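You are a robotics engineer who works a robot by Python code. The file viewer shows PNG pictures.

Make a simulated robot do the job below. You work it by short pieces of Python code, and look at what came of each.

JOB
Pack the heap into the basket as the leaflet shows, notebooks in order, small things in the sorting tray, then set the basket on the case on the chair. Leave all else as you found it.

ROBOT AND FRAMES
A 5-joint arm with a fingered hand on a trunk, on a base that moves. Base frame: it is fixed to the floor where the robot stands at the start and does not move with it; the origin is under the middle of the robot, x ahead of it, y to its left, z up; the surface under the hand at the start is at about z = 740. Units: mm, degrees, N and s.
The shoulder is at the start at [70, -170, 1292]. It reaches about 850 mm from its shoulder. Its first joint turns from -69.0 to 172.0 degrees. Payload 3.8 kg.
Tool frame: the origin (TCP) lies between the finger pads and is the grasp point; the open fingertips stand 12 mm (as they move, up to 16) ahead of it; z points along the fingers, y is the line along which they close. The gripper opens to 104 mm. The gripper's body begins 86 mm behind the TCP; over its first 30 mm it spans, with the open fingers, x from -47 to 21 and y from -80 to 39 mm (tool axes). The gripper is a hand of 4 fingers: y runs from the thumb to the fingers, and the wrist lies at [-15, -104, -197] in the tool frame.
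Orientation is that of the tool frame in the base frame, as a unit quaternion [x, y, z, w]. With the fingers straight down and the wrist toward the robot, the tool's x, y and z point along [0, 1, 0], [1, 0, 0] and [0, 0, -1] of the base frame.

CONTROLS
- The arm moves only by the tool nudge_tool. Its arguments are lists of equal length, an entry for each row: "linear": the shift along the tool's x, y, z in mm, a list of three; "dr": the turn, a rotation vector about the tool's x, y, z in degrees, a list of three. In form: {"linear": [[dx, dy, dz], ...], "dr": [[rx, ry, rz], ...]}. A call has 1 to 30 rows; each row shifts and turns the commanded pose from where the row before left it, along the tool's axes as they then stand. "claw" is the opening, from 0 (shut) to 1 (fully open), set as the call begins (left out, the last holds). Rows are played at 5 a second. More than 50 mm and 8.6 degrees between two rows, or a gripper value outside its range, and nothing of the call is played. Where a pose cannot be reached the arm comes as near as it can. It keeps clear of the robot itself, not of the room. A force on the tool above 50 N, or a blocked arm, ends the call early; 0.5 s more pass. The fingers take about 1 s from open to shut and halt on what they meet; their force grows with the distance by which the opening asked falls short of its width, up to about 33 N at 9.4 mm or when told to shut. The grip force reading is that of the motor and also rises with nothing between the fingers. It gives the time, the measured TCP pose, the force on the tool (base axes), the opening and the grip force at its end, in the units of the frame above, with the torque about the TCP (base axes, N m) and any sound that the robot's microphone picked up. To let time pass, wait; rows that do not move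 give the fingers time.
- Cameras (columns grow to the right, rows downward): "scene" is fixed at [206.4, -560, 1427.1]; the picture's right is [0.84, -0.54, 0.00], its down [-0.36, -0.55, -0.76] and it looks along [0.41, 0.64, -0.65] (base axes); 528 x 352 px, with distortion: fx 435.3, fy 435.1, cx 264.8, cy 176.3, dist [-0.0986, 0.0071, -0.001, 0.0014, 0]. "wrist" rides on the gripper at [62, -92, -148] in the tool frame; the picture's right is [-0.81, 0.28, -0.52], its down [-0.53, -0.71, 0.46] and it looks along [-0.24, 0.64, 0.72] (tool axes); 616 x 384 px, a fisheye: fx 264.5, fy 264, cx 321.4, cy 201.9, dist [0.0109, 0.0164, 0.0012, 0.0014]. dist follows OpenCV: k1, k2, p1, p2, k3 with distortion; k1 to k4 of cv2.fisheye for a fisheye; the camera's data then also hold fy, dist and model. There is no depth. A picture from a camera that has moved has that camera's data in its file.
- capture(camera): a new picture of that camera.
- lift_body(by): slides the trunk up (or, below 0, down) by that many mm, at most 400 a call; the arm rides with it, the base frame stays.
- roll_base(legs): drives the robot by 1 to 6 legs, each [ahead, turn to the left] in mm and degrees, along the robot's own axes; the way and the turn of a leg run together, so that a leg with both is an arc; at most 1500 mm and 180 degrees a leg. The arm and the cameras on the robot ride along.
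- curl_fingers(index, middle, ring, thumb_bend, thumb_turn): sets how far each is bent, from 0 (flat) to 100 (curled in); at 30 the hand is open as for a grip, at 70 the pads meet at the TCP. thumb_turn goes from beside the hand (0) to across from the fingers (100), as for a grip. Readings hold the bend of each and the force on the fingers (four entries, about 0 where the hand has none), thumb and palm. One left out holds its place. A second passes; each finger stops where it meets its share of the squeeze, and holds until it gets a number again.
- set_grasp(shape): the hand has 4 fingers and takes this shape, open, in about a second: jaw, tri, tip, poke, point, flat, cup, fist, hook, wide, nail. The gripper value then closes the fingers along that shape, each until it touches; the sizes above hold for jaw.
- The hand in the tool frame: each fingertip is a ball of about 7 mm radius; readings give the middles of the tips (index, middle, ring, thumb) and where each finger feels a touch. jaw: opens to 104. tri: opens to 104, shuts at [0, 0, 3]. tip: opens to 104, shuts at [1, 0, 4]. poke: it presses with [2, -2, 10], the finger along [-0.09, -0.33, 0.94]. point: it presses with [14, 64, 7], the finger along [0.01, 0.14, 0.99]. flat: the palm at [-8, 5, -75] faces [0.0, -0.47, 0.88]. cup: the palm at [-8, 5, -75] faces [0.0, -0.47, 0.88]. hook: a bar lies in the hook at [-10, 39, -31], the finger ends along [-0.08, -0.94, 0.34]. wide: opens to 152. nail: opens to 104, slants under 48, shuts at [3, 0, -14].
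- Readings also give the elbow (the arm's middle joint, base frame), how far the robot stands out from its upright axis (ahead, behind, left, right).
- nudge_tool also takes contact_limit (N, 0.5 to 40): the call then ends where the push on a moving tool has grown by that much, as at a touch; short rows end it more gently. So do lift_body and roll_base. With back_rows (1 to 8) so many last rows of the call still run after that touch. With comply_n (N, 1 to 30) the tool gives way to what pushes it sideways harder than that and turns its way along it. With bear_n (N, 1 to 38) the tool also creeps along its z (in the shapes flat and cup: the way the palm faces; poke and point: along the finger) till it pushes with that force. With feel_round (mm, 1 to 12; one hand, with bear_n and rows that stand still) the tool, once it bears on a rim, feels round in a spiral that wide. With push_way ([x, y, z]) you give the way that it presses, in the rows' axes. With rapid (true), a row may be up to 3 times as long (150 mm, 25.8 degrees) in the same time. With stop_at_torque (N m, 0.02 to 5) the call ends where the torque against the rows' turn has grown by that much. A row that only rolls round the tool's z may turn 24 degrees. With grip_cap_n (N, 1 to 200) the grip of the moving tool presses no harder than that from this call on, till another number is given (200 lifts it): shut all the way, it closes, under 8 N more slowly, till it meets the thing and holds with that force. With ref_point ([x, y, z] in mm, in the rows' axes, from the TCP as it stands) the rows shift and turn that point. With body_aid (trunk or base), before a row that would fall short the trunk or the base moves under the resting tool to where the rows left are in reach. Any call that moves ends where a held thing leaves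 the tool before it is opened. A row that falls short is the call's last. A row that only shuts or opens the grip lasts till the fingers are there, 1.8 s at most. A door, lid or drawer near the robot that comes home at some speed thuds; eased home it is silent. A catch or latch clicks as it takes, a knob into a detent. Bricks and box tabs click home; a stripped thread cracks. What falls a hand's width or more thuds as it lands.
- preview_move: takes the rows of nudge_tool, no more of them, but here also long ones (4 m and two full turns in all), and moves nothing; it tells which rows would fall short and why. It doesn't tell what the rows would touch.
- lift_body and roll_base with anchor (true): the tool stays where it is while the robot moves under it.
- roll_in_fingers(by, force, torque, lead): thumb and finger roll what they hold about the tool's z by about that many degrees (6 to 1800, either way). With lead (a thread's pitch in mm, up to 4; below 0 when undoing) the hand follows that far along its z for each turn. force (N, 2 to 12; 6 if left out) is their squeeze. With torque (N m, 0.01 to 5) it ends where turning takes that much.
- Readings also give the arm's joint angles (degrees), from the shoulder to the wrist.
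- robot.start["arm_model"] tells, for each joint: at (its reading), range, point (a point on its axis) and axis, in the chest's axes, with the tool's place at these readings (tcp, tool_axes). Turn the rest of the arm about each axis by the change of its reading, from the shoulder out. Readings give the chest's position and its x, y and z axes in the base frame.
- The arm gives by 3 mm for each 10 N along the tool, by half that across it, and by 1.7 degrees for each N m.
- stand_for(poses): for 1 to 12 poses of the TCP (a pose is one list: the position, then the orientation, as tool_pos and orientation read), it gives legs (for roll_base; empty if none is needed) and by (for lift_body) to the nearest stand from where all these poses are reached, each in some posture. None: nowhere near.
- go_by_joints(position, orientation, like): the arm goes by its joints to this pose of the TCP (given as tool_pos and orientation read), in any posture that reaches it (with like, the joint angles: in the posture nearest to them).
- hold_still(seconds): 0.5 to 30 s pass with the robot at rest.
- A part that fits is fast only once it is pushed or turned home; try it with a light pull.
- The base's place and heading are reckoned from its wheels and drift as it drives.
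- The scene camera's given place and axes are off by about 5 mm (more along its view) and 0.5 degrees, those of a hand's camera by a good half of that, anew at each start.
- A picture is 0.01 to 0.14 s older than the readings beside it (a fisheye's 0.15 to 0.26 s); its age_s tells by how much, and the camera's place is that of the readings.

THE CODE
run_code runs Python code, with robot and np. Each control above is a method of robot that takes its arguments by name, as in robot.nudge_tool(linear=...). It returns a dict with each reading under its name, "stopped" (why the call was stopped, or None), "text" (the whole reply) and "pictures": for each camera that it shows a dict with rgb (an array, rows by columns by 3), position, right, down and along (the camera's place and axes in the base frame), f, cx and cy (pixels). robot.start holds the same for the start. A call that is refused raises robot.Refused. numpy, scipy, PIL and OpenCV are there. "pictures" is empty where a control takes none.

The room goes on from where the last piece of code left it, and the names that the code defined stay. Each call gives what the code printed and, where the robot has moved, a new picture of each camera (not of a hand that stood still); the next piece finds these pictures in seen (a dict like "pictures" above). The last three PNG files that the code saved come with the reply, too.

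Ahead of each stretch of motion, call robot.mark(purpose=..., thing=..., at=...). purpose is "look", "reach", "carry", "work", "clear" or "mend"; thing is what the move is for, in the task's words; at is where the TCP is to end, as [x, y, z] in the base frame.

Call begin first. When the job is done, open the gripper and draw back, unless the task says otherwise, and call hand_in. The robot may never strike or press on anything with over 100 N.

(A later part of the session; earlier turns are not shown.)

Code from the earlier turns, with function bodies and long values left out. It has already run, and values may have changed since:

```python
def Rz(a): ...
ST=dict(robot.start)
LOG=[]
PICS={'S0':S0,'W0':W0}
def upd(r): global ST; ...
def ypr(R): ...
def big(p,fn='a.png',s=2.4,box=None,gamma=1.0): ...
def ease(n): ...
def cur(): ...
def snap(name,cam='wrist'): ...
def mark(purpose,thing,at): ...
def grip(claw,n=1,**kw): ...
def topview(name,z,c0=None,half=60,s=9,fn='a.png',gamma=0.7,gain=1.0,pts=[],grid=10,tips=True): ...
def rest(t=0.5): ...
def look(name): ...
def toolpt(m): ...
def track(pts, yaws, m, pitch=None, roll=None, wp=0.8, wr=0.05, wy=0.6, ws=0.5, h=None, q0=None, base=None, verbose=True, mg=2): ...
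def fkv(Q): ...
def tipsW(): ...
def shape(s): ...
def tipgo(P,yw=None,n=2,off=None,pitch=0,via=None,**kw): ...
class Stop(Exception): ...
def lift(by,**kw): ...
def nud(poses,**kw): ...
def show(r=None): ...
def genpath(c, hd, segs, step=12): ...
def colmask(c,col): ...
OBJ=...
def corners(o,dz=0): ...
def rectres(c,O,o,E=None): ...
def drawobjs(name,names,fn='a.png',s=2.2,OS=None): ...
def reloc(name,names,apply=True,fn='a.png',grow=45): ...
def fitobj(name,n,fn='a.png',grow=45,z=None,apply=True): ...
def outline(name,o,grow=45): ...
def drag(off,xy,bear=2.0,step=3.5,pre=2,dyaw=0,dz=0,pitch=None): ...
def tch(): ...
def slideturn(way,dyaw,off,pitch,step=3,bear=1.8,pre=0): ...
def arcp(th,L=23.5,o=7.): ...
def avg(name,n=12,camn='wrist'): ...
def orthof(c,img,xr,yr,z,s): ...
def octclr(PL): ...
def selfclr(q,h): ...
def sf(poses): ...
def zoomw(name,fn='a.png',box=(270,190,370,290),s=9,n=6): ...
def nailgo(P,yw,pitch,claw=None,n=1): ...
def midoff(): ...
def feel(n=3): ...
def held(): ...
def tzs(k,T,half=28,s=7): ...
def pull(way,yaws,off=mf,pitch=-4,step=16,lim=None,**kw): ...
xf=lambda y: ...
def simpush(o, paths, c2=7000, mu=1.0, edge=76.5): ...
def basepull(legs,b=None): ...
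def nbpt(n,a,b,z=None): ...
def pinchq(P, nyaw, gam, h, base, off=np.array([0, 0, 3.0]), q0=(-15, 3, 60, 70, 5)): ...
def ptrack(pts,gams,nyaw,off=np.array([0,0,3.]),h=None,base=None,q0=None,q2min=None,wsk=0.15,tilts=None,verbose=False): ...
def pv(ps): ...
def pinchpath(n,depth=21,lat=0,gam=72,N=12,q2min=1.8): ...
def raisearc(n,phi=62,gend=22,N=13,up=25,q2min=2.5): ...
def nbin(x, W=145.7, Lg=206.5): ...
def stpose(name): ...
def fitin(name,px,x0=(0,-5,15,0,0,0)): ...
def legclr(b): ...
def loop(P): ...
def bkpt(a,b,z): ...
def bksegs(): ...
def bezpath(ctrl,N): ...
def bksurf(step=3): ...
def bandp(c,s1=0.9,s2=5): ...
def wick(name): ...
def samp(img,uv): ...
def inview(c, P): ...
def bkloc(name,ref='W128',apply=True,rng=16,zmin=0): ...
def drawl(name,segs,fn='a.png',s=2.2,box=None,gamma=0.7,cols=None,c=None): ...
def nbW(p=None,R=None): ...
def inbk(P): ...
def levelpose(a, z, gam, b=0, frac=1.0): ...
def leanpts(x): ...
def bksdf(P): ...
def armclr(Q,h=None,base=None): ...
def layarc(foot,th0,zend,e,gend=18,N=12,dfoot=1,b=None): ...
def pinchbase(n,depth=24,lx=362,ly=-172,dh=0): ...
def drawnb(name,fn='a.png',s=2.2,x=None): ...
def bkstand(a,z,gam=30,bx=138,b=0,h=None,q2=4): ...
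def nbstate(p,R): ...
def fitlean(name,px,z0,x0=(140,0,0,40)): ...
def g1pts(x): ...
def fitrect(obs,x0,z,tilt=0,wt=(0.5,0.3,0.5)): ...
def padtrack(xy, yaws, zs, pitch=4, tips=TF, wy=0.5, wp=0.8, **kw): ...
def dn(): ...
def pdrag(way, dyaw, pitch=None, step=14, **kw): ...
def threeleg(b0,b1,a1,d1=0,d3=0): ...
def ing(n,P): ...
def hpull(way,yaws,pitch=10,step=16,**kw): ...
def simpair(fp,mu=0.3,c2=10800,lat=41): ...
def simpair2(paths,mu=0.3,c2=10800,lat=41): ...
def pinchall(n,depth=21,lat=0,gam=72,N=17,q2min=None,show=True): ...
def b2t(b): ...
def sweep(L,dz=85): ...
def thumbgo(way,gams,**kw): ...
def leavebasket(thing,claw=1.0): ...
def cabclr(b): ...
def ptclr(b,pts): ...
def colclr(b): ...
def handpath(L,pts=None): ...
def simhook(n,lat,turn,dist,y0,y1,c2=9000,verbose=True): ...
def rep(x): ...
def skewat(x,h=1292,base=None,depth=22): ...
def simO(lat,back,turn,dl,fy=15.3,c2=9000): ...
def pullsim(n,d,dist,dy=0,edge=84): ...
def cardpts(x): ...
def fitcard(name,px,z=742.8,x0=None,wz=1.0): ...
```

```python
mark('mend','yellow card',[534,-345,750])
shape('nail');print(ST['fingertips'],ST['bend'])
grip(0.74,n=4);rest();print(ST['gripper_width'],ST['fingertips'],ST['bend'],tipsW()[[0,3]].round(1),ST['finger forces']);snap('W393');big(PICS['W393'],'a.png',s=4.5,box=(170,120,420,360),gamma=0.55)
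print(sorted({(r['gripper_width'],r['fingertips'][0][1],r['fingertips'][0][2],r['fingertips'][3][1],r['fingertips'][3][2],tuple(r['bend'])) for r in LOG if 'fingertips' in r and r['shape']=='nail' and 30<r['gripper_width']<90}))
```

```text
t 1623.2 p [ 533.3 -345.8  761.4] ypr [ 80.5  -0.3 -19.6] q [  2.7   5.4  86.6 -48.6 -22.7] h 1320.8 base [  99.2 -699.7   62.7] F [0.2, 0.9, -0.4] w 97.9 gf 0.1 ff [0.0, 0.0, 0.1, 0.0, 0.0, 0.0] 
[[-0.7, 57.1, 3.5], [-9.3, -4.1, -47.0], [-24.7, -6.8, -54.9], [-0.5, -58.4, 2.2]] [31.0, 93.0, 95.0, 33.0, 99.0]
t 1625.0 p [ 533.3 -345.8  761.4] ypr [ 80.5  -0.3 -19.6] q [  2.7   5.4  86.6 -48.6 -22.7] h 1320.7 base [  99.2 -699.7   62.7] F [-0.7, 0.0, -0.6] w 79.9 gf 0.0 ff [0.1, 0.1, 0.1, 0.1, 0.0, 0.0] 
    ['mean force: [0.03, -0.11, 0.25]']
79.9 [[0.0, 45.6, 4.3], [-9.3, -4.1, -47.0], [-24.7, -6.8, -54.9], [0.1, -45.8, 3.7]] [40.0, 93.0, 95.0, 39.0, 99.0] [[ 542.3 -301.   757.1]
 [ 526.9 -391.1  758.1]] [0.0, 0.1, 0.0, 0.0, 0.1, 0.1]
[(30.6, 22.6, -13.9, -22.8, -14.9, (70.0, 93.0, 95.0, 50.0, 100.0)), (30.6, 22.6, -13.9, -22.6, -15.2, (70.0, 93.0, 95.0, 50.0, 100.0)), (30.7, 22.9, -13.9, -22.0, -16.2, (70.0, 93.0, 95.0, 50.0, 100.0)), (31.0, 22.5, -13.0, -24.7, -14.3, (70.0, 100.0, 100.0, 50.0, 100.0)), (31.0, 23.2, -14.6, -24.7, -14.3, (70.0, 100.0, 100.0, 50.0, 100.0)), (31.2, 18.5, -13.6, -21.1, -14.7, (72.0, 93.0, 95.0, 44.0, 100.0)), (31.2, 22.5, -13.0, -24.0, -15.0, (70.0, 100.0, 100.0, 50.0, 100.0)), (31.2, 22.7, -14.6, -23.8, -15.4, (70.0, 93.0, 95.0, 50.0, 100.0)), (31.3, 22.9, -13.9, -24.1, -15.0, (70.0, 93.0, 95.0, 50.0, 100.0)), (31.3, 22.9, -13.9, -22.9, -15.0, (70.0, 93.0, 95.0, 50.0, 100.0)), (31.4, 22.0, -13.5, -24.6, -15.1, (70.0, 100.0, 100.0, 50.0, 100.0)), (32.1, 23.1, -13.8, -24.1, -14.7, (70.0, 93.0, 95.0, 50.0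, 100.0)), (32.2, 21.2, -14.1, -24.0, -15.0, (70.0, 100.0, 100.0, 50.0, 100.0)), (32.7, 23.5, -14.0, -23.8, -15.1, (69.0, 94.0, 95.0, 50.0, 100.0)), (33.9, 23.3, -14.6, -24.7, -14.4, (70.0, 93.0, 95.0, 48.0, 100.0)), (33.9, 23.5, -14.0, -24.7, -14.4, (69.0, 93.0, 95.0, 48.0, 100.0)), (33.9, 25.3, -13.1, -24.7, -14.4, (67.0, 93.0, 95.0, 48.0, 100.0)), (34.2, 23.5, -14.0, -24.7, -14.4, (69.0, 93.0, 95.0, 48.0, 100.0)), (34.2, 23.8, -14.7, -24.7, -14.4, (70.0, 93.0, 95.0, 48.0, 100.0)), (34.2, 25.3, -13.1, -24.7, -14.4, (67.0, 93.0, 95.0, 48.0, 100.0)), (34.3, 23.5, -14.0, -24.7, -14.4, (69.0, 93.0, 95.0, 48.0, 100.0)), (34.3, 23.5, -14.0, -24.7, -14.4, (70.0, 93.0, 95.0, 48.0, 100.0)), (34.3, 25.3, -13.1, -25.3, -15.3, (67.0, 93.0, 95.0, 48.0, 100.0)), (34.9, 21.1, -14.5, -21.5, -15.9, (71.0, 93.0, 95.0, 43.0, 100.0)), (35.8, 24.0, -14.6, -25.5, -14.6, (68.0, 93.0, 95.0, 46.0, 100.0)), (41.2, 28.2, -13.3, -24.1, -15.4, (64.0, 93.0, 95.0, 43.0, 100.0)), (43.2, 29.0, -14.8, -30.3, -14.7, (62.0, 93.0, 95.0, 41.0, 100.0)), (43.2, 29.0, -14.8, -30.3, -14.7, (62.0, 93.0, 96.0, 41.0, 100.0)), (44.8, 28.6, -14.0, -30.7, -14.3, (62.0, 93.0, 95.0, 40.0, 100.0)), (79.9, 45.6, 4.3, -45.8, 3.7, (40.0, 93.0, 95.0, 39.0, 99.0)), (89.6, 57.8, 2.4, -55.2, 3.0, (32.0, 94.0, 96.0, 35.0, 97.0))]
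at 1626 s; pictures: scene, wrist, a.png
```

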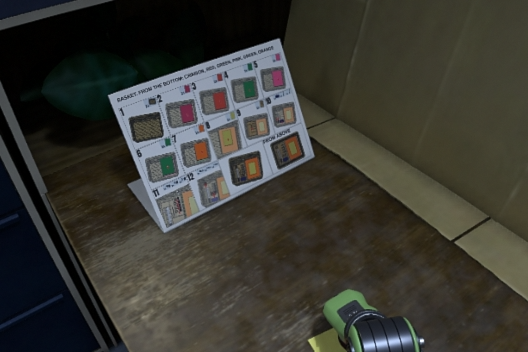

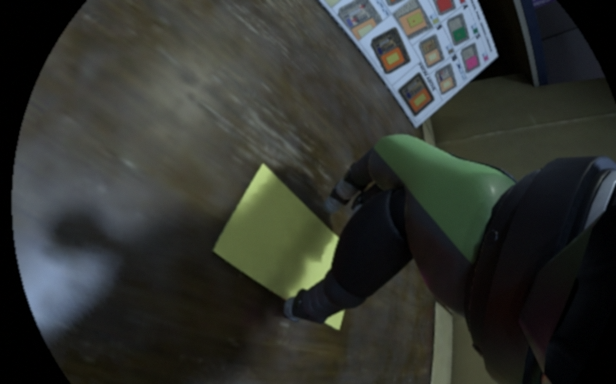

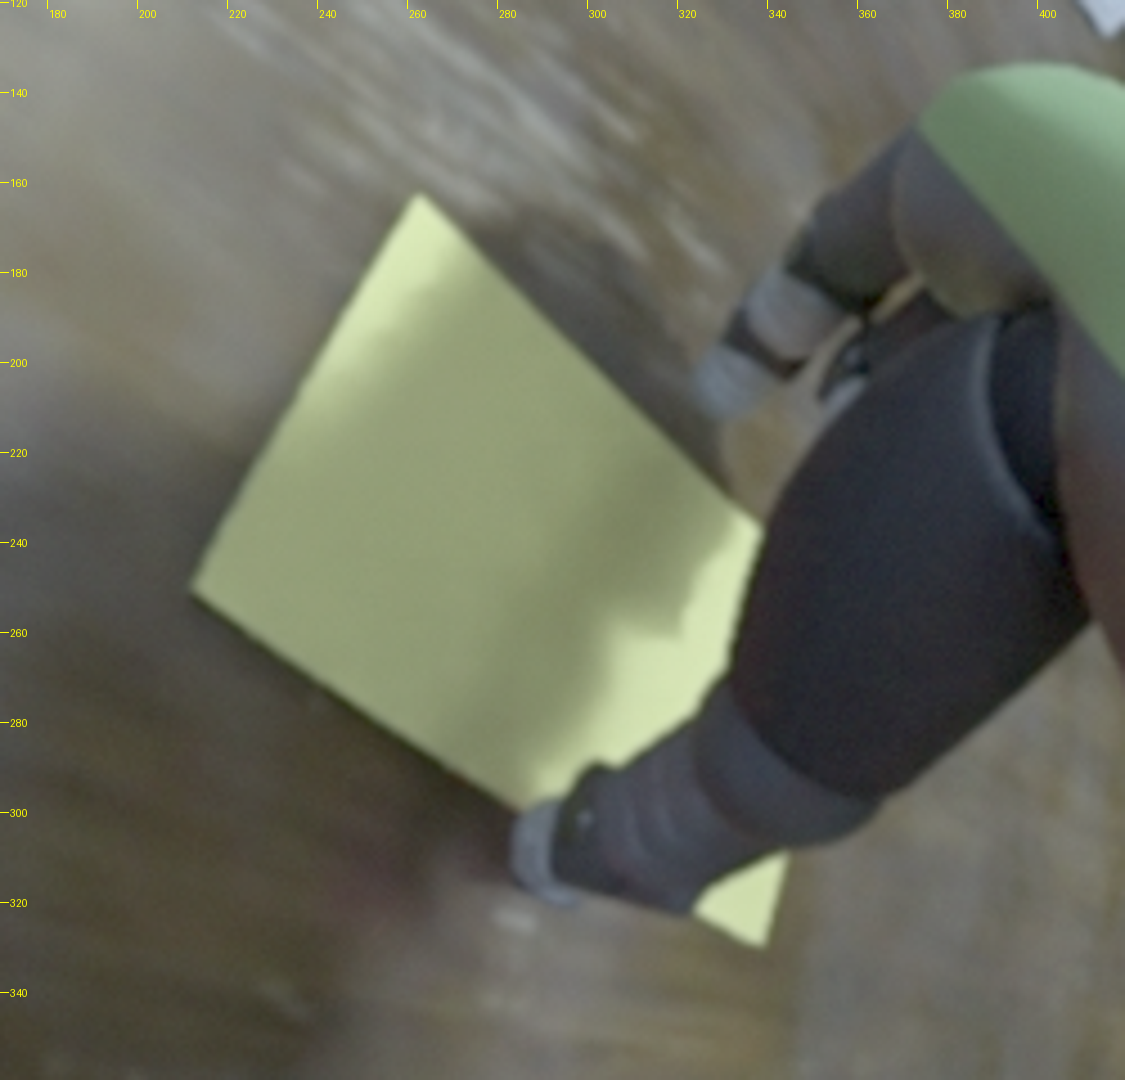

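```python
grip(0.62,n=4);rest();print(ST['gripper_width'],ST['fingertips'],ST['bend'],tipsW()[[0,3]].round(1),ST['finger forces'])
```

```text
t 1627.5 p [ 533.3 -345.8  761.4] ypr [ 80.5  -0.3 -19.6] q [  2.7   5.4  86.6 -48.6 -22.7] h 1320.7 base [  99.2 -699.7   62.7] F [-0.4, 1.2, 0.4] w 64.6 gf 0.2 ff [0.0, 0.0, 0.1, 0.1, 0.1, 0.0] 
    ['mean force: [0.14, -0.03, -0.1]']
64.6 [[0.4, 39.0, -0.5], [-9.4, -3.1, -47.4], [-24.7, -6.8, -54.9], [0.1, -39.9, -1.9]] [47.0, 93.0, 95.0, 40.0, 100.0] [[ 539.2 -307.2  761.6]
 [ 526.  -385.   763.3]] [0.0, 0.1, 0.1, 0.0, 0.1, 0.0]
at 1628 s; pictures: scene, wrist
```

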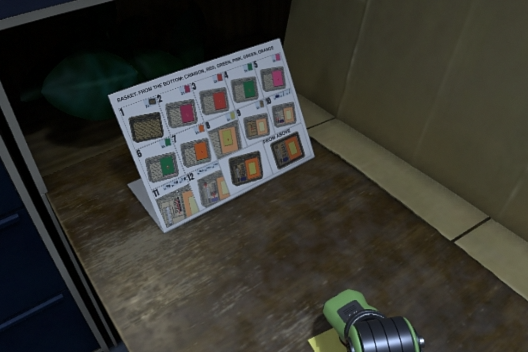

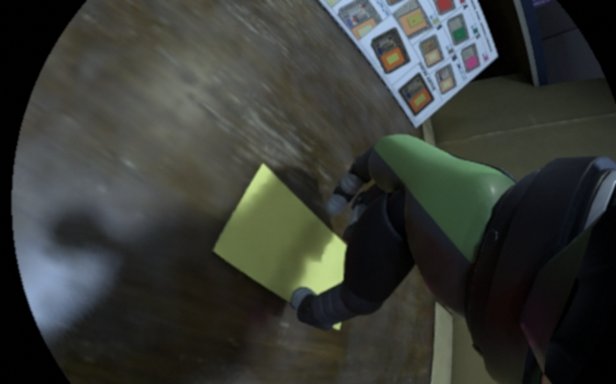

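```python
x=fitcard('W393',[(262.7,162),(212,250.5),(339.5,330),(np.nan,np.nan)])
mt=np.array([0.3,-0.4,-1.2]);m=toolpt(mt);print(m,[ing('card',t).round(1) for t in tipsW()[[0,3]]])
tipgo(np.r_[x[:2],753.5],n=2,off=mt,pitch=0.4);rest();print(tipsW()[[0,3]].round(1),[ing('card',t).round(1) for t in tipsW()[[0,3]]],ST['finger forces'])
snap('W394');topview('W394',742.8,c0=OBJ['card'][:2],half=70,s=7,fn='b.png');big(PICS['W394'],'a.png',s=6,box=(210,150,380,335),gamma=0.55)
```

```text
card [ 534.2 -346.7   -6.9  744.3] [-0.   0.5  0.6  0.2 -1.7 -0.6  1.5]
[ 532.6 -346.   762.4] [array([ 0.3, 39.8]), array([ -3.6, -39. ])]
t 1628.7 p [ 535.9 -345.8  752.2] ypr [ 80.4   0.5 -20. ] q [  2.6   5.5  84.6 -45.6 -22.6] h 1320.7 base [  99.2 -699.7   62.7] F [-0.2, 0.4, 0.8] w 64.6 gf 0.0 ff [0.0, 0.0, 0.0, 0.0, 0.0, 0.0] 
[[ 542.  -307.2  753. ]
 [ 528.6 -384.9  753.5]] [array([ 3. , 40.1]), array([ -0.9, -38.7])] [0.0, 0.0, 0.0, 0.1, 0.0, 0.1]
tips [ 542.  -307.2  753. ] [ 528.6 -384.9  753.5] mid [ 535.3 -346.1  753.2]
at 1629 s; pictures: scene, wrist, b.png, a.png
```

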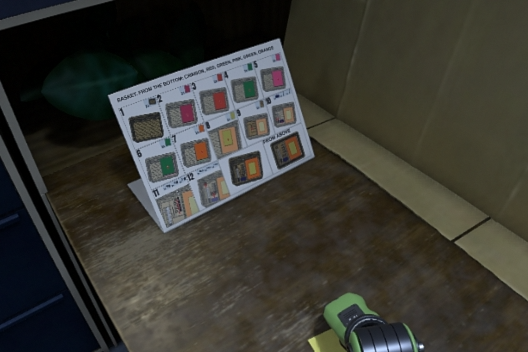

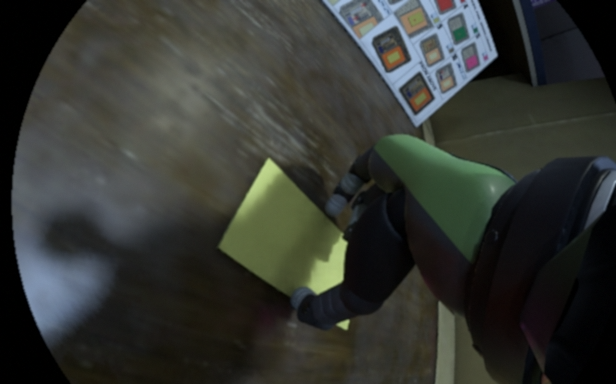

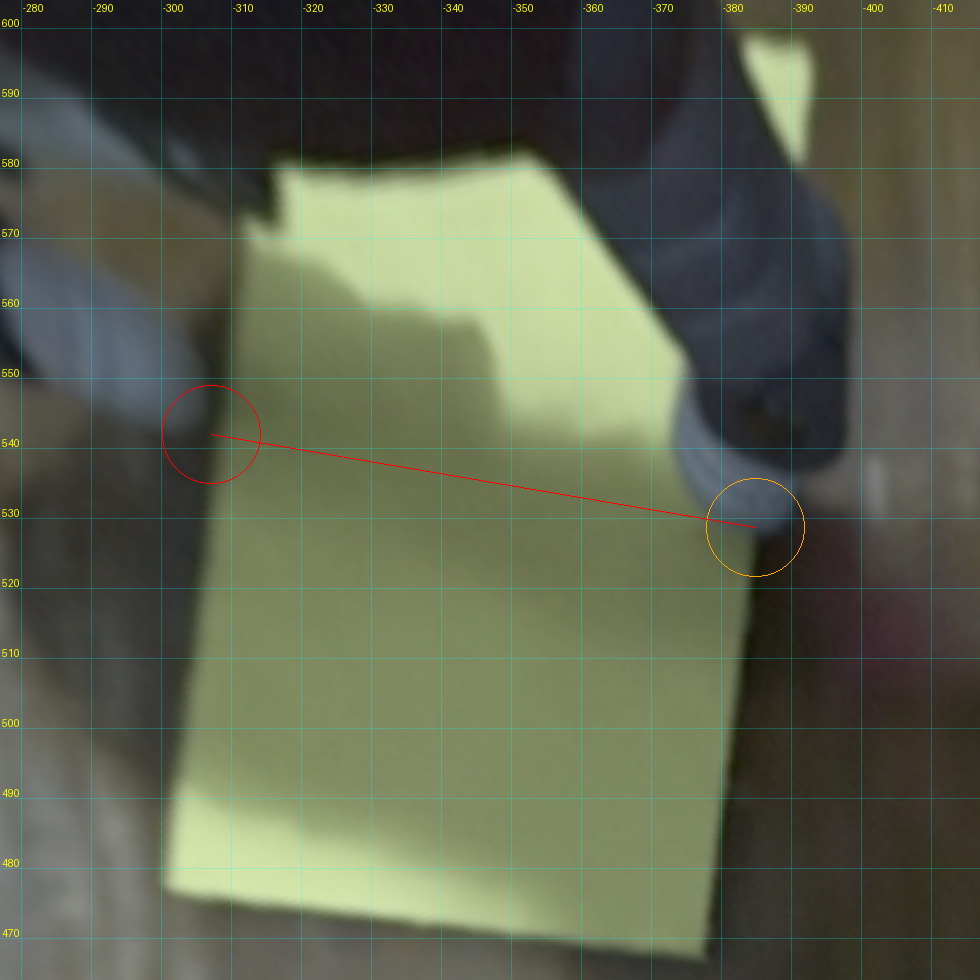

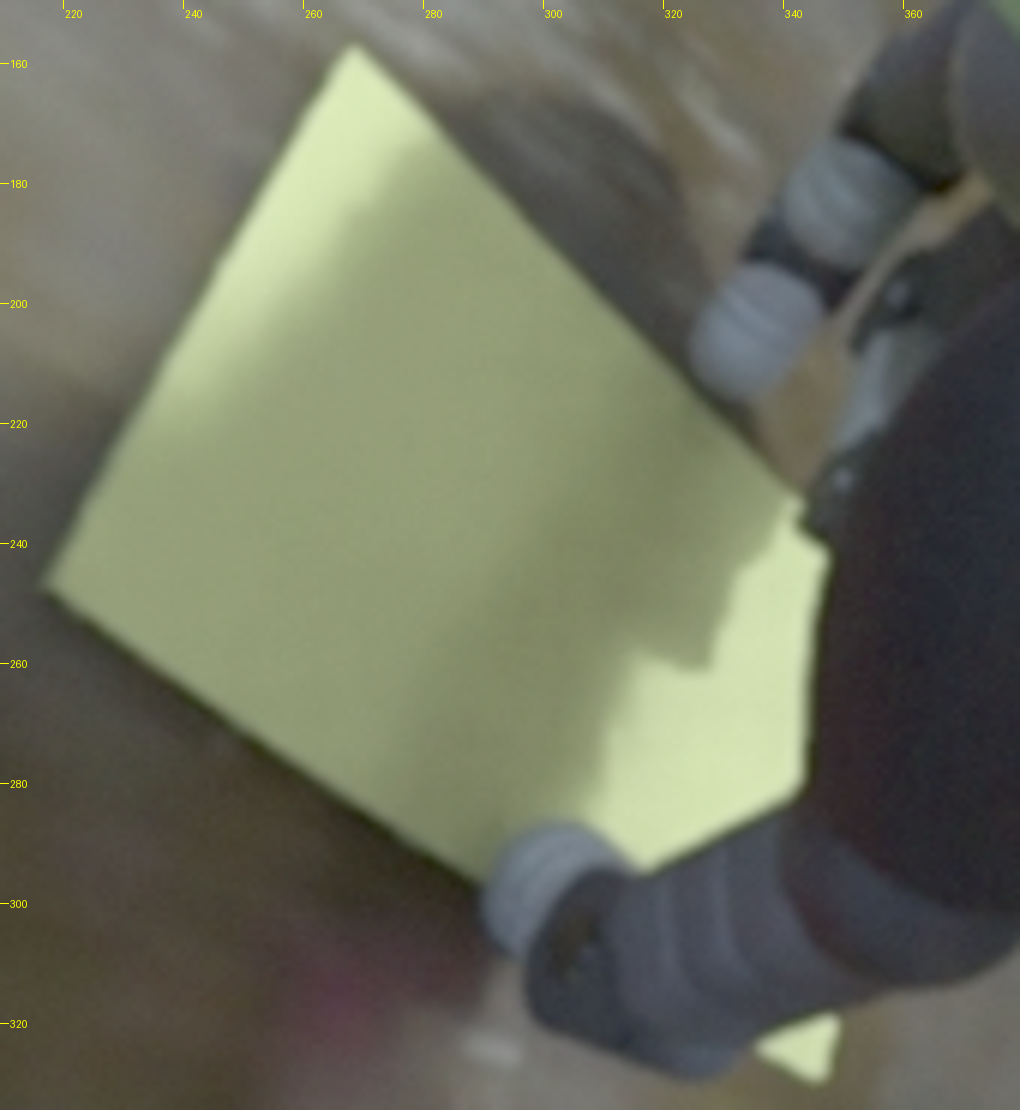

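```python
u=Rz(OBJ['card'][2])@[0,1.,0];tipgo(toolpt(mt)-u*1.0+[0,0,0.5],n=1,off=mt,pitch=0.4,claw=0.645,hold=4);rest();print(ST['fingertips'],tipsW()[[0,3]].round(1),[ing('card',t).round(1) for t in tipsW()[[0,3]]],ST['finger forces'])
r=upd(robot.nudge_tool(linear=[[0,0,0]]*6,dr=[[0,0,0]]*6,bear_n=3));show(r);look('W395');print(ST['fingertips'],ST['touch'],tipsW()[[0,3]].round(1),[ing('card',t).round(1) for t in tipsW()[[0,3]]],ST['finger forces'],ST['mean force'])
big(PICS['W395'],'a.png',s=6,box=(210,150,380,335),gamma=0.55)
```

```text
t 1630.3 p [ 536.4 -346.3  752.6] ypr [ 80.4   0.6 -20.1] q [  2.6   5.5  84.7 -45.7 -22.5] h 1320.8 base [  99.1 -699.8   62.7] F [0.1, 0.6, 0.9] w 66.8 gf 0.1 ff [0.1, 0.1, 0.0, 0.1, 0.1, 0.0] 
    ['mean force: [-0.09, 0.04, -0.12]']
[[0.1, 41.5, 0.8], [-9.4, -3.1, -47.4], [-24.7, -6.8, -54.9], [-0.3, -41.0, 0.2]] [[ 543.5 -305.3  752.3]
 [ 530.  -386.7  752.1]] [array([ 4.3, 42.2]), array([  0.6, -40.2])] [0.0, 0.1, 0.0, 0.0, 0.0, 0.0]
t 1632.5 p [ 535.7 -345.6  748.4] ypr [ 80.4   0.5 -20.1] q [  2.8   5.6  83.7 -45.  -22.5] h 1321.0 base [  98.8 -699.8   62.7] F [-0.6, 0.0, 3.0] w 65.9 gf 0.0 ff [0.2, 0.1, 0.0, 0.1, 2.3, 0.0] 
    ['mean force: [-0.51, 0.19, 1.34]', 'touch: [-, -, -, [2.1, -43.1, 7.0]]']
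[[0.1, 41.5, 0.8], [-9.4, -3.1, -47.4], [-24.7, -6.8, -54.9], [0.0, -39.9, -1.0]] [[1.7, 38.4, 5.1], None, None, [2.8, -40.1, 5.8]] [[ 544.7 -306.3  747.4]
 [ 530.6 -386.5  748.7]] [array([ 5.6, 41.3]), array([  1.2, -40. ])] [0.6, 0.1, 0.0, 0.0, 1.4, 0.0] [-0.29, -0.95, 2.61]
at 1633 s; pictures: scene, wrist, a.png
```

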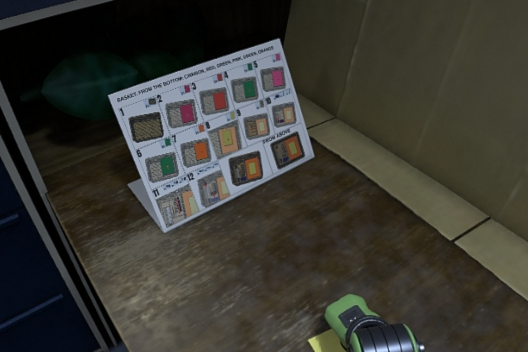

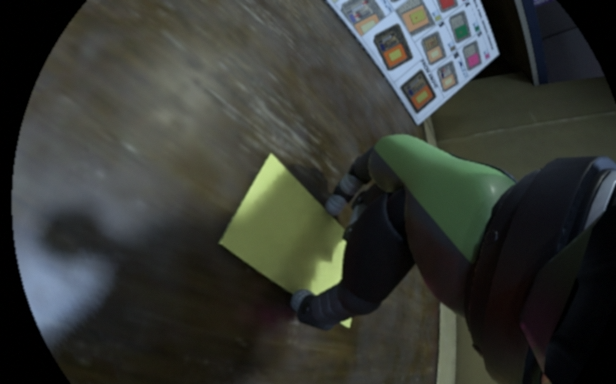

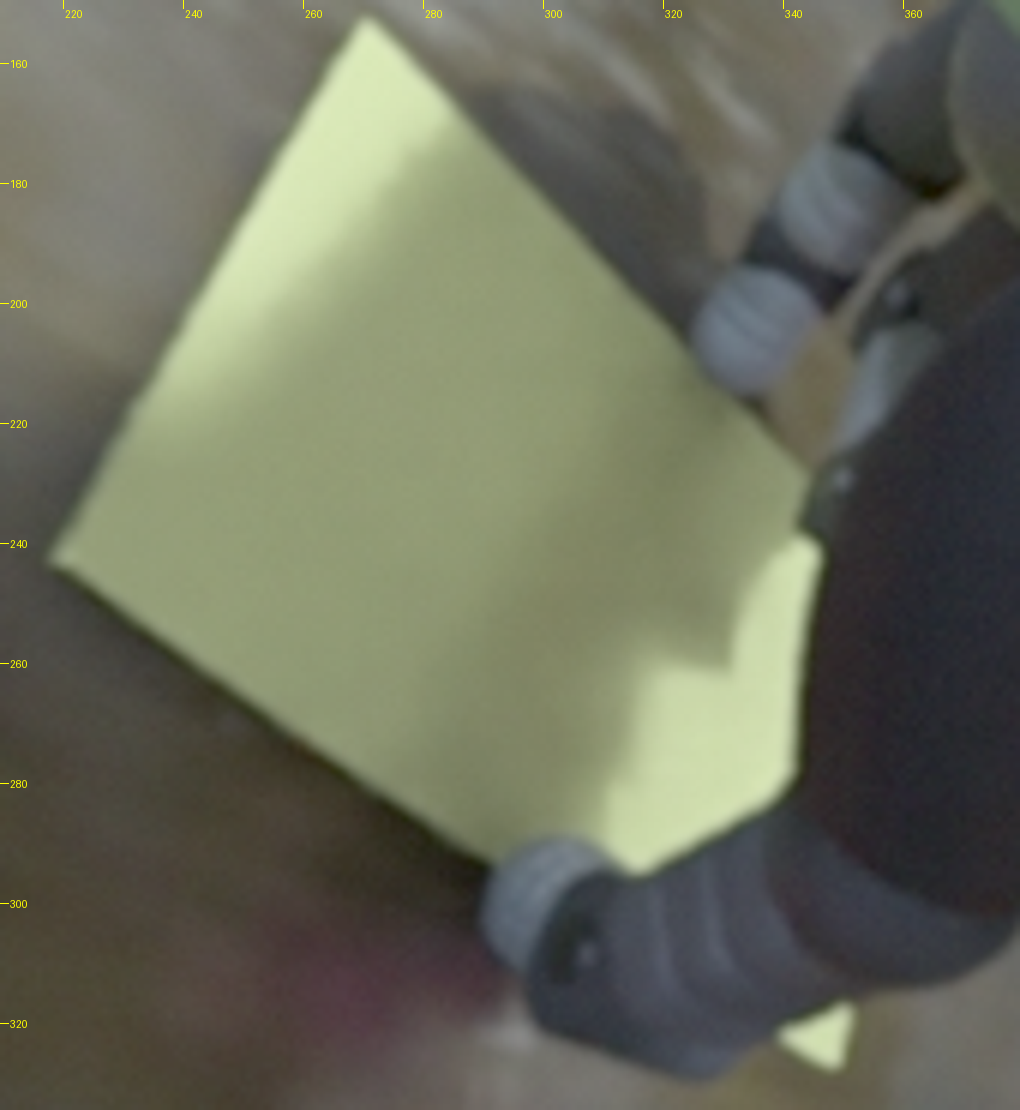

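```python
r=upd(robot.nudge_tool(linear=[[0,0,0]]*4,dr=[[0,0,0]]*4,bear_n=5));show(r);print(ST['fingertips'][0],ST['fingertips'][3],tipsW()[[0,3]].round(1))
r=grip(0.585,n=8,grip_cap_n=5,bear_n=5);look('W396');print(ST['fingertips'],ST['touch'],ST['finger forces'],ST['gripper_width'],ST['bend'],tipsW()[[0,3]].round(1),[ing('card',t).round(1) for t in tipsW()[[0,3]]],ST['mean force'])
big(PICS['W396'],'a.png',s=6,box=(210,150,380,335),gamma=0.55)
```

```text
t 1634.3 p [ 536.7 -346.8  748.2] ypr [ 80.4   0.7 -20. ] q [  2.7   5.6  83.5 -44.4 -22.4] h 1321.1 base [  97.  -700.4   62.7] F [-1.2, -1.0, 5.8] w 66.5 gf 0.1 ff [3.9, 0.1, 0.0, 0.1, 2.7, 0.0] 
    ['mean force: [-1.24, -0.48, 4.4]', 'touch: [[1.5, 41.3, 7.5], -, -, [-3.3, -37.2, 5.6]]']
[-0.5, 39.7, 0.8] [-3.8, -36.6, -1.4] [[ 544.  -307.7  748.1]
 [ 533.6 -383.4  750.4]]
t 1636.1 p [ 536.9 -346.1  749.5] ypr [ 80.4   0.7 -20.2] q [  2.8   5.7  83.6 -44.7 -22.5] h 1321.1 base [  97.3 -700.6   62.7] F [0.8, -1.7, 6.2] w 66.0 gf 4.5 ff [4.9, 0.0, 0.0, 0.0, 7.7, 0.0] 
    ['mean force: [0.34, -1.84, 5.96]', 'touch: [[0.0, 38.0, 7.0], -, -, [-1.8, -36.2, 7.1]]']
[[0.1, 38.0, 0.3], [-7.9, -2.0, -57.3], [-24.9, -5.0, -64.2], [-2.0, -36.7, -2.3]] [[0.6, 37.2, 6.4], None, None, [-2.0, -36.7, 7.6]] [5.0, 0.1, 0.0, 0.0, 7.9, 0.1] 66.0 [48.0, 99.0, 100.0, 44.0, 100.0] [[ 543.3 -308.5  749.7]
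 [ 531.9 -382.4  751.9]] [array([ 4.4, 39. ]), array([  2. , -35.7])] [0.26, -1.61, 6.39]
at 1637 s; pictures: scene, wrist, a.png
```

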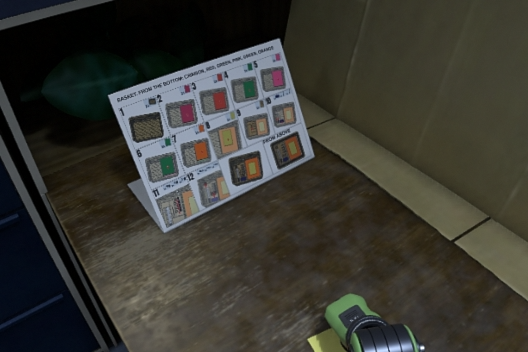

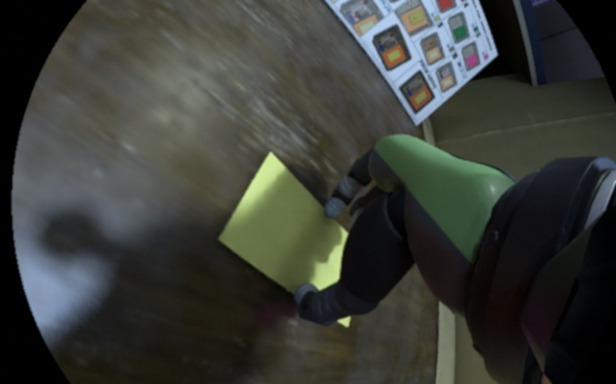

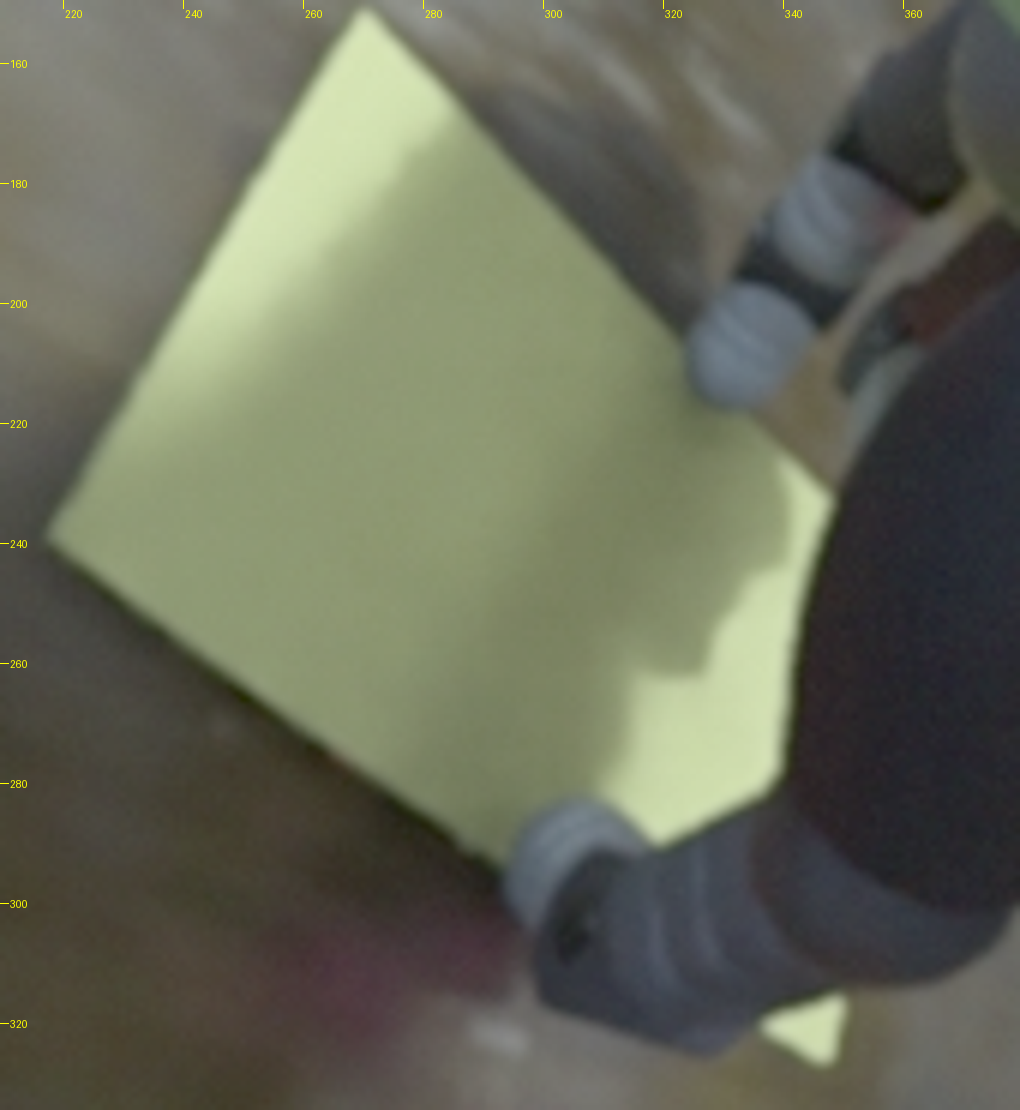

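```python
mark('carry','yellow card',[904,-868,820])
try: lift(22,contact_limit=12)
except Stop as e: print(e)
look('W397');print(ST['fingertips'],ST.get('touch'),ST['finger forces'],ST['gripper_width'],ST['mean force'])
big(PICS['W397'],'a.png',s=4.5,box=(170,120,420,360),gamma=0.55)
```

```text
t 1638.5 p [ 536.9 -346.7  764.4] ypr [ 80.4   0.5 -20.1] q [  2.8   5.7  83.4 -44.7 -22.5] h 1337.2 base [  98.9 -699.6   62.7] F [-0.7, -1.0, -1.4] w 64.2 gf 5.4 ff [0.1, 0.0, 0.1, 0.0, 0.1, 0.0] STOP the held thing left the tool; the commanded pose is now the measured one
the held thing left the tool; the commanded pose is now the measured one
[[0.5, 36.9, -3.8], [-9.2, -3.3, -47.5], [-25.2, -6.5, -56.2], [0.1, -37.4, -5.0]] [[0.6, 37.2, 6.4], None, None, [-2.0, -36.7, 7.6]] [0.0, 0.0, 0.0, 0.0, 0.0, 0.0] 60.8 [-0.07, 0.08, 0.01]
at 1639 s; pictures: scene, wrist, a.png
```

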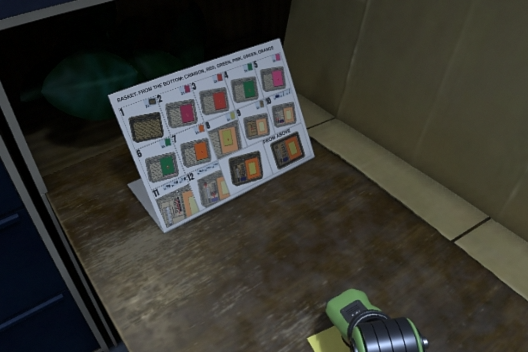

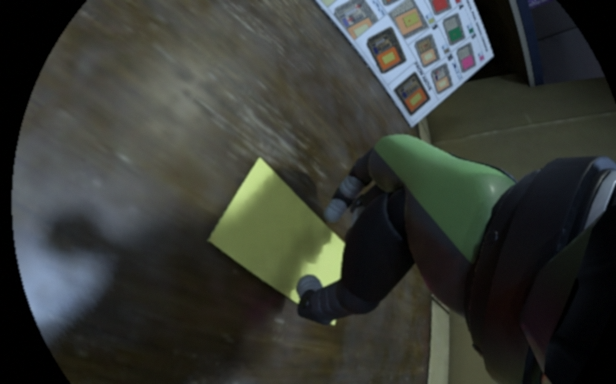

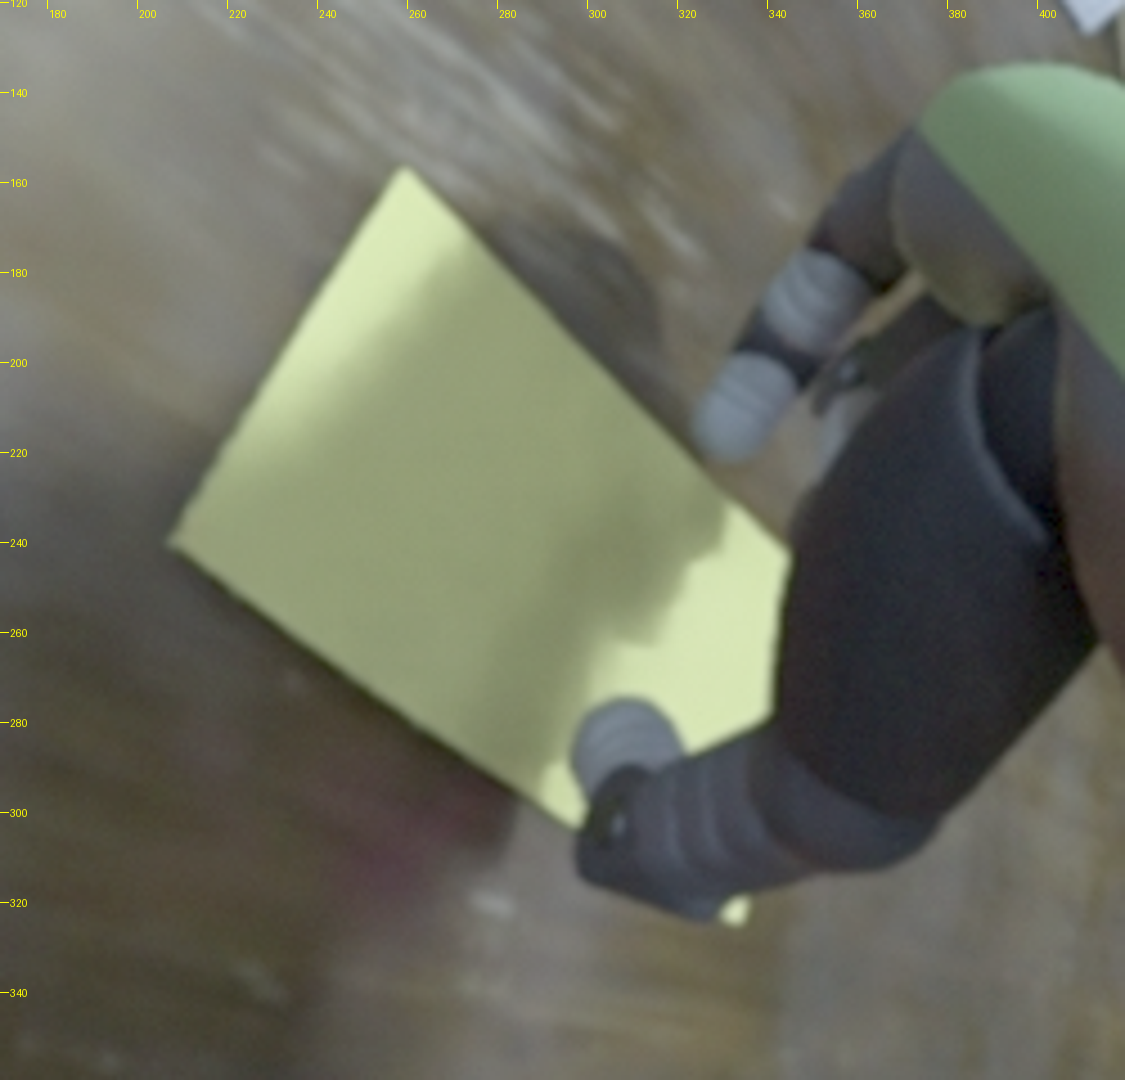

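```python
x=fitcard('W397',[(259.5,156),(206.5,240),(334,325),(np.nan,np.nan)])
for tg,yw in (((452,-440),25),((470,-450),25),((480,-470),20),((500,-470),20),((470,-450),35)):
    t=np.array(ease(8));pts=np.r_[x[:2],750]+(np.r_[tg,750]-np.r_[x[:2],750])*t[:,None]
    ps,Q=track(pts,80.4+(yw-80.4)*t,mt,pitch=0.5,roll=0,wr=0.01,wy=0.8,wp=1.0,verbose=False);print(tg,yw,ypr(ps[-1][1]),Q[[3,-1]].round().tolist(),Q[:,1].min().round(1))
```

```text
card [ 534.5 -344.3   -7.9  744.5] [-0.5  0.5  1.   0.1 -1.9 -0.5  1.7]
(452, -440) 25 [24.7 -0.  29.9] [[-6.0, 7.0, 90.0, -47.0, 14.0], [-21.0, 8.0, 96.0, -29.0, 55.0]] 5.5
(470, -450) 25 [24.6 -0.  27.6] [[-6.0, 8.0, 90.0, -48.0, 14.0], [-21.0, 11.0, 96.0, -31.0, 56.0]] 5.6
(480, -470) 20 [20.2 -0.6 33.1] [[-7.0, 9.0, 91.0, -47.0, 17.0], [-24.0, 14.0, 95.0, -25.0, 65.0]] 5.8
(500, -470) 20 [20.  -0.5 30.2] [[-6.0, 10.0, 90.0, -48.0, 17.0], [-22.0, 16.0, 95.0, -28.0, 65.0]] 5.9
(470, -450) 35 [34.4  0.4 16.1] [[-5.0, 7.0, 90.0, -48.0, 7.0], [-18.0, 10.0, 98.0, -41.0, 40.0]] 5.6
at 1639 s; pictures: none, as the robot has not moved
```

```python
mark('work','yellow card',[475,-455,750])
mt=np.array([0,0,0.0]);tipgo(np.r_[x[:2],751.5],n=3,off=mt,pitch=0.2,claw=0.655,hold=2)
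r=upd(robot.nudge_tool(linear=[[0,0,0]]*6,dr=[[0,0,0]]*6,bear_n=3));show(r);print(ST['fingertips'][0],ST['fingertips'][3],tipsW()[[0,3]].round(1),[ing('card',t).round(1) for t in tipsW()[[0,3]]])
r=grip(0.585,n=6,grip_cap_n=4,bear_n=4);look('W398');print(ST['fingertips'],ST['touch'],ST['finger forces'],ST['gripper_width'],tipsW()[[0,3]].round(1),[ing('card',t).round(1) for t in tipsW()[[0,3]]],ST['mean force'])
big(PICS['W398'],'a.png',s=6,box=(210,150,380,335),gamma=0.55)
```

```text
t 1640.1 p [ 534.9 -343.2  751. ] ypr [ 80.4   0.1 -19.4] q [  3.7   5.1  80.  -42.7 -22.9] h 1337.3 base [  98.8 -699.6   62.7] F [0.0, -0.3, 0.5] w 66.8 gf 0.1 ff [0.1, 0.0, 0.1, 0.1, 0.1, 0.1] 
    ['mean force: [0.25, -0.37, -0.07]']
t 1641.8 p [ 534.2 -344.4  750.8] ypr [ 80.6   0.5 -19.6] q [  3.7   5.1  79.5 -42.  -22.8] h 1337.3 base [  97.5 -699.7   62.7] F [0.3, -0.5, 4.1] w 67.2 gf 0.1 ff [3.3, 0.0, 0.1, 0.0, 0.5, 0.0] 
    ['mean force: [-0.45, 0.39, 2.39]', 'touch: [[1.6, 42.2, 9.4], -, -, [1.3, -41.0, 6.4]]']
[-0.3, 41.4, 1.3] [-1.5, -41.9, 0.3] [[ 541.7 -303.7  750.1]
 [ 528.9 -386.   750.6]] [array([ 1.6, 41.3]), array([  0.2, -42. ])]
t 1643.4 p [ 533.7 -344.   749.5] ypr [ 80.6   0.3 -19.7] q [  3.7   5.2  79.6 -42.2 -22.8] h 1337.3 base [  97.4 -699.9   62.7] F [0.2, -0.8, 4.3] w 66.1 gf 3.8 ff [3.7, 0.0, 0.0, 0.0, 3.5, 0.0] 
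    ['mean force: [-0.46, -0.89, 4.49]', 'touch: [[0.2, 37.8, 7.0], -, -, [-0.2, -36.4, 7.2]]']
[[0.1, 38.1, 0.3], [-9.3, -4.1, -55.2], [-25.0, -6.2, -62.1], [-0.3, -37.8, -2.4]] [[0.9, 38.2, 6.8], None, None, [0.0, -36.8, 6.5]] [3.6, 0.0, 0.0, 0.1, 3.7, 0.0] 66.1 [[ 540.  -306.4  749.4]
 [ 527.1 -381.2  751.7]] [array([ 0.3, 38.3]), array([ -2.3, -37.6])] [0.38, -1.4, 4.24]
at 1644 s; pictures: scene, wrist, a.png
```

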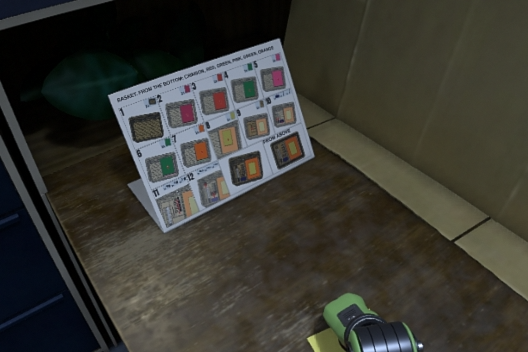

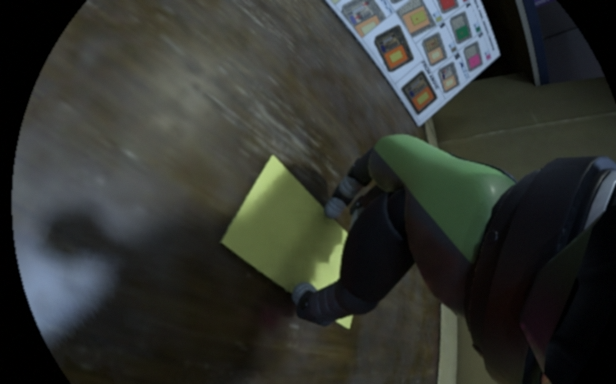

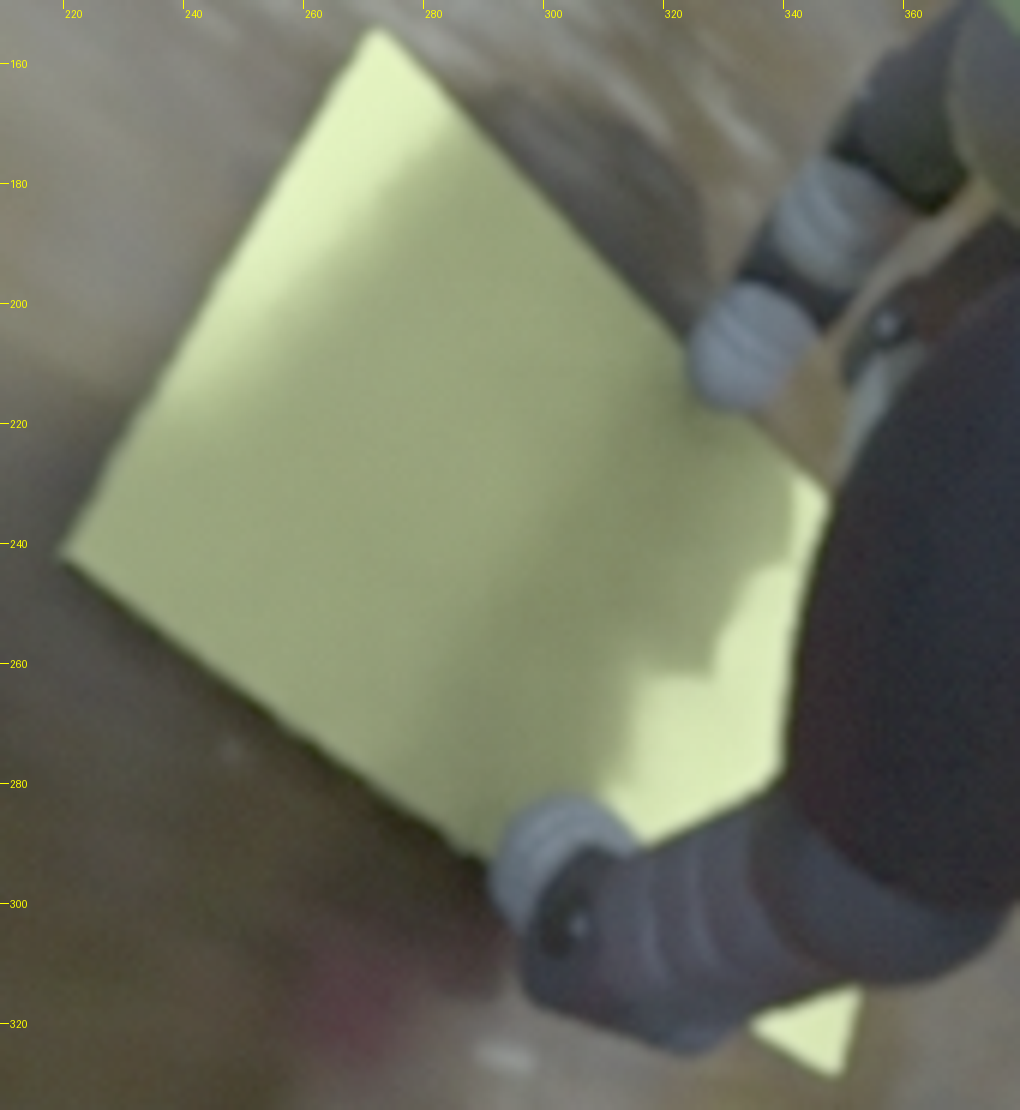

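```python
def carddrag(tg,yw,N=8,dz=0):
    P0=toolpt(mt);e=ypr(cur()[1]);t=np.array(ease(N));pts=P0+(np.r_[tg,P0[2]+dz]-P0)*t[:,None]
    ps,Q=track(pts,e[0]+(yw-e[0])*t,mt,pitch=0.3,roll=0,wr=0.01,wy=0.8,wp=1.5,verbose=False);print(ypr(ps[-1][1]),Q[-1].round())
    if not pv(ps): raise Stop('short')
    nud(ps)
mt=np.array([0,0,1.5]);carddrag((505,-398),54,N=9);look('W399');print(ST['fingertips'],ST.get('touch'),ST['finger forces'],ST['gripper_width'],tipsW()[[0,3]].round(1),ST['mean force'])
big(PICS['W399'],'a.png',s=4.5,box=(170,120,420,360),gamma=0.55)
```

```text
[53.6  0.3 -0.4] [ -5.   8.  90. -49.  12.]
9 rows: every row is in reach
t 1646.1 p [ 506.4 -396.2  749.9] ypr [53.6  0.7 -0.5] q [ -5.4   8.   90.4 -48.1  12.3] h 1337.3 base [  97.7 -699.6   62.7] F [-0.1, 1.2, 3.7] w 66.1 gf 3.6 ff [3.7, 0.1, 0.1, 0.1, 1.9, 0.0] 
    ['touch: [[-3.1, 38.7, 6.7], -, -, [-2.5, -35.7, 6.9]]']
[[0.1, 38.1, 0.3], [-9.3, -4.1, -55.2], [-24.6, -6.3, -63.1], [-0.2, -36.4, -2.0]] [[-3.0, 39.0, 6.2], None, None, [-2.3, -37.0, 7.2]] [3.9, 0.0, 0.0, 0.1, 2.0, 0.1] 66.1 [[ 529.  -365.4  750. ]
 [ 485.1 -425.5  751.5]] [-0.31, 1.1, 3.62]
at 1647 s; pictures: scene, wrist, a.png
```

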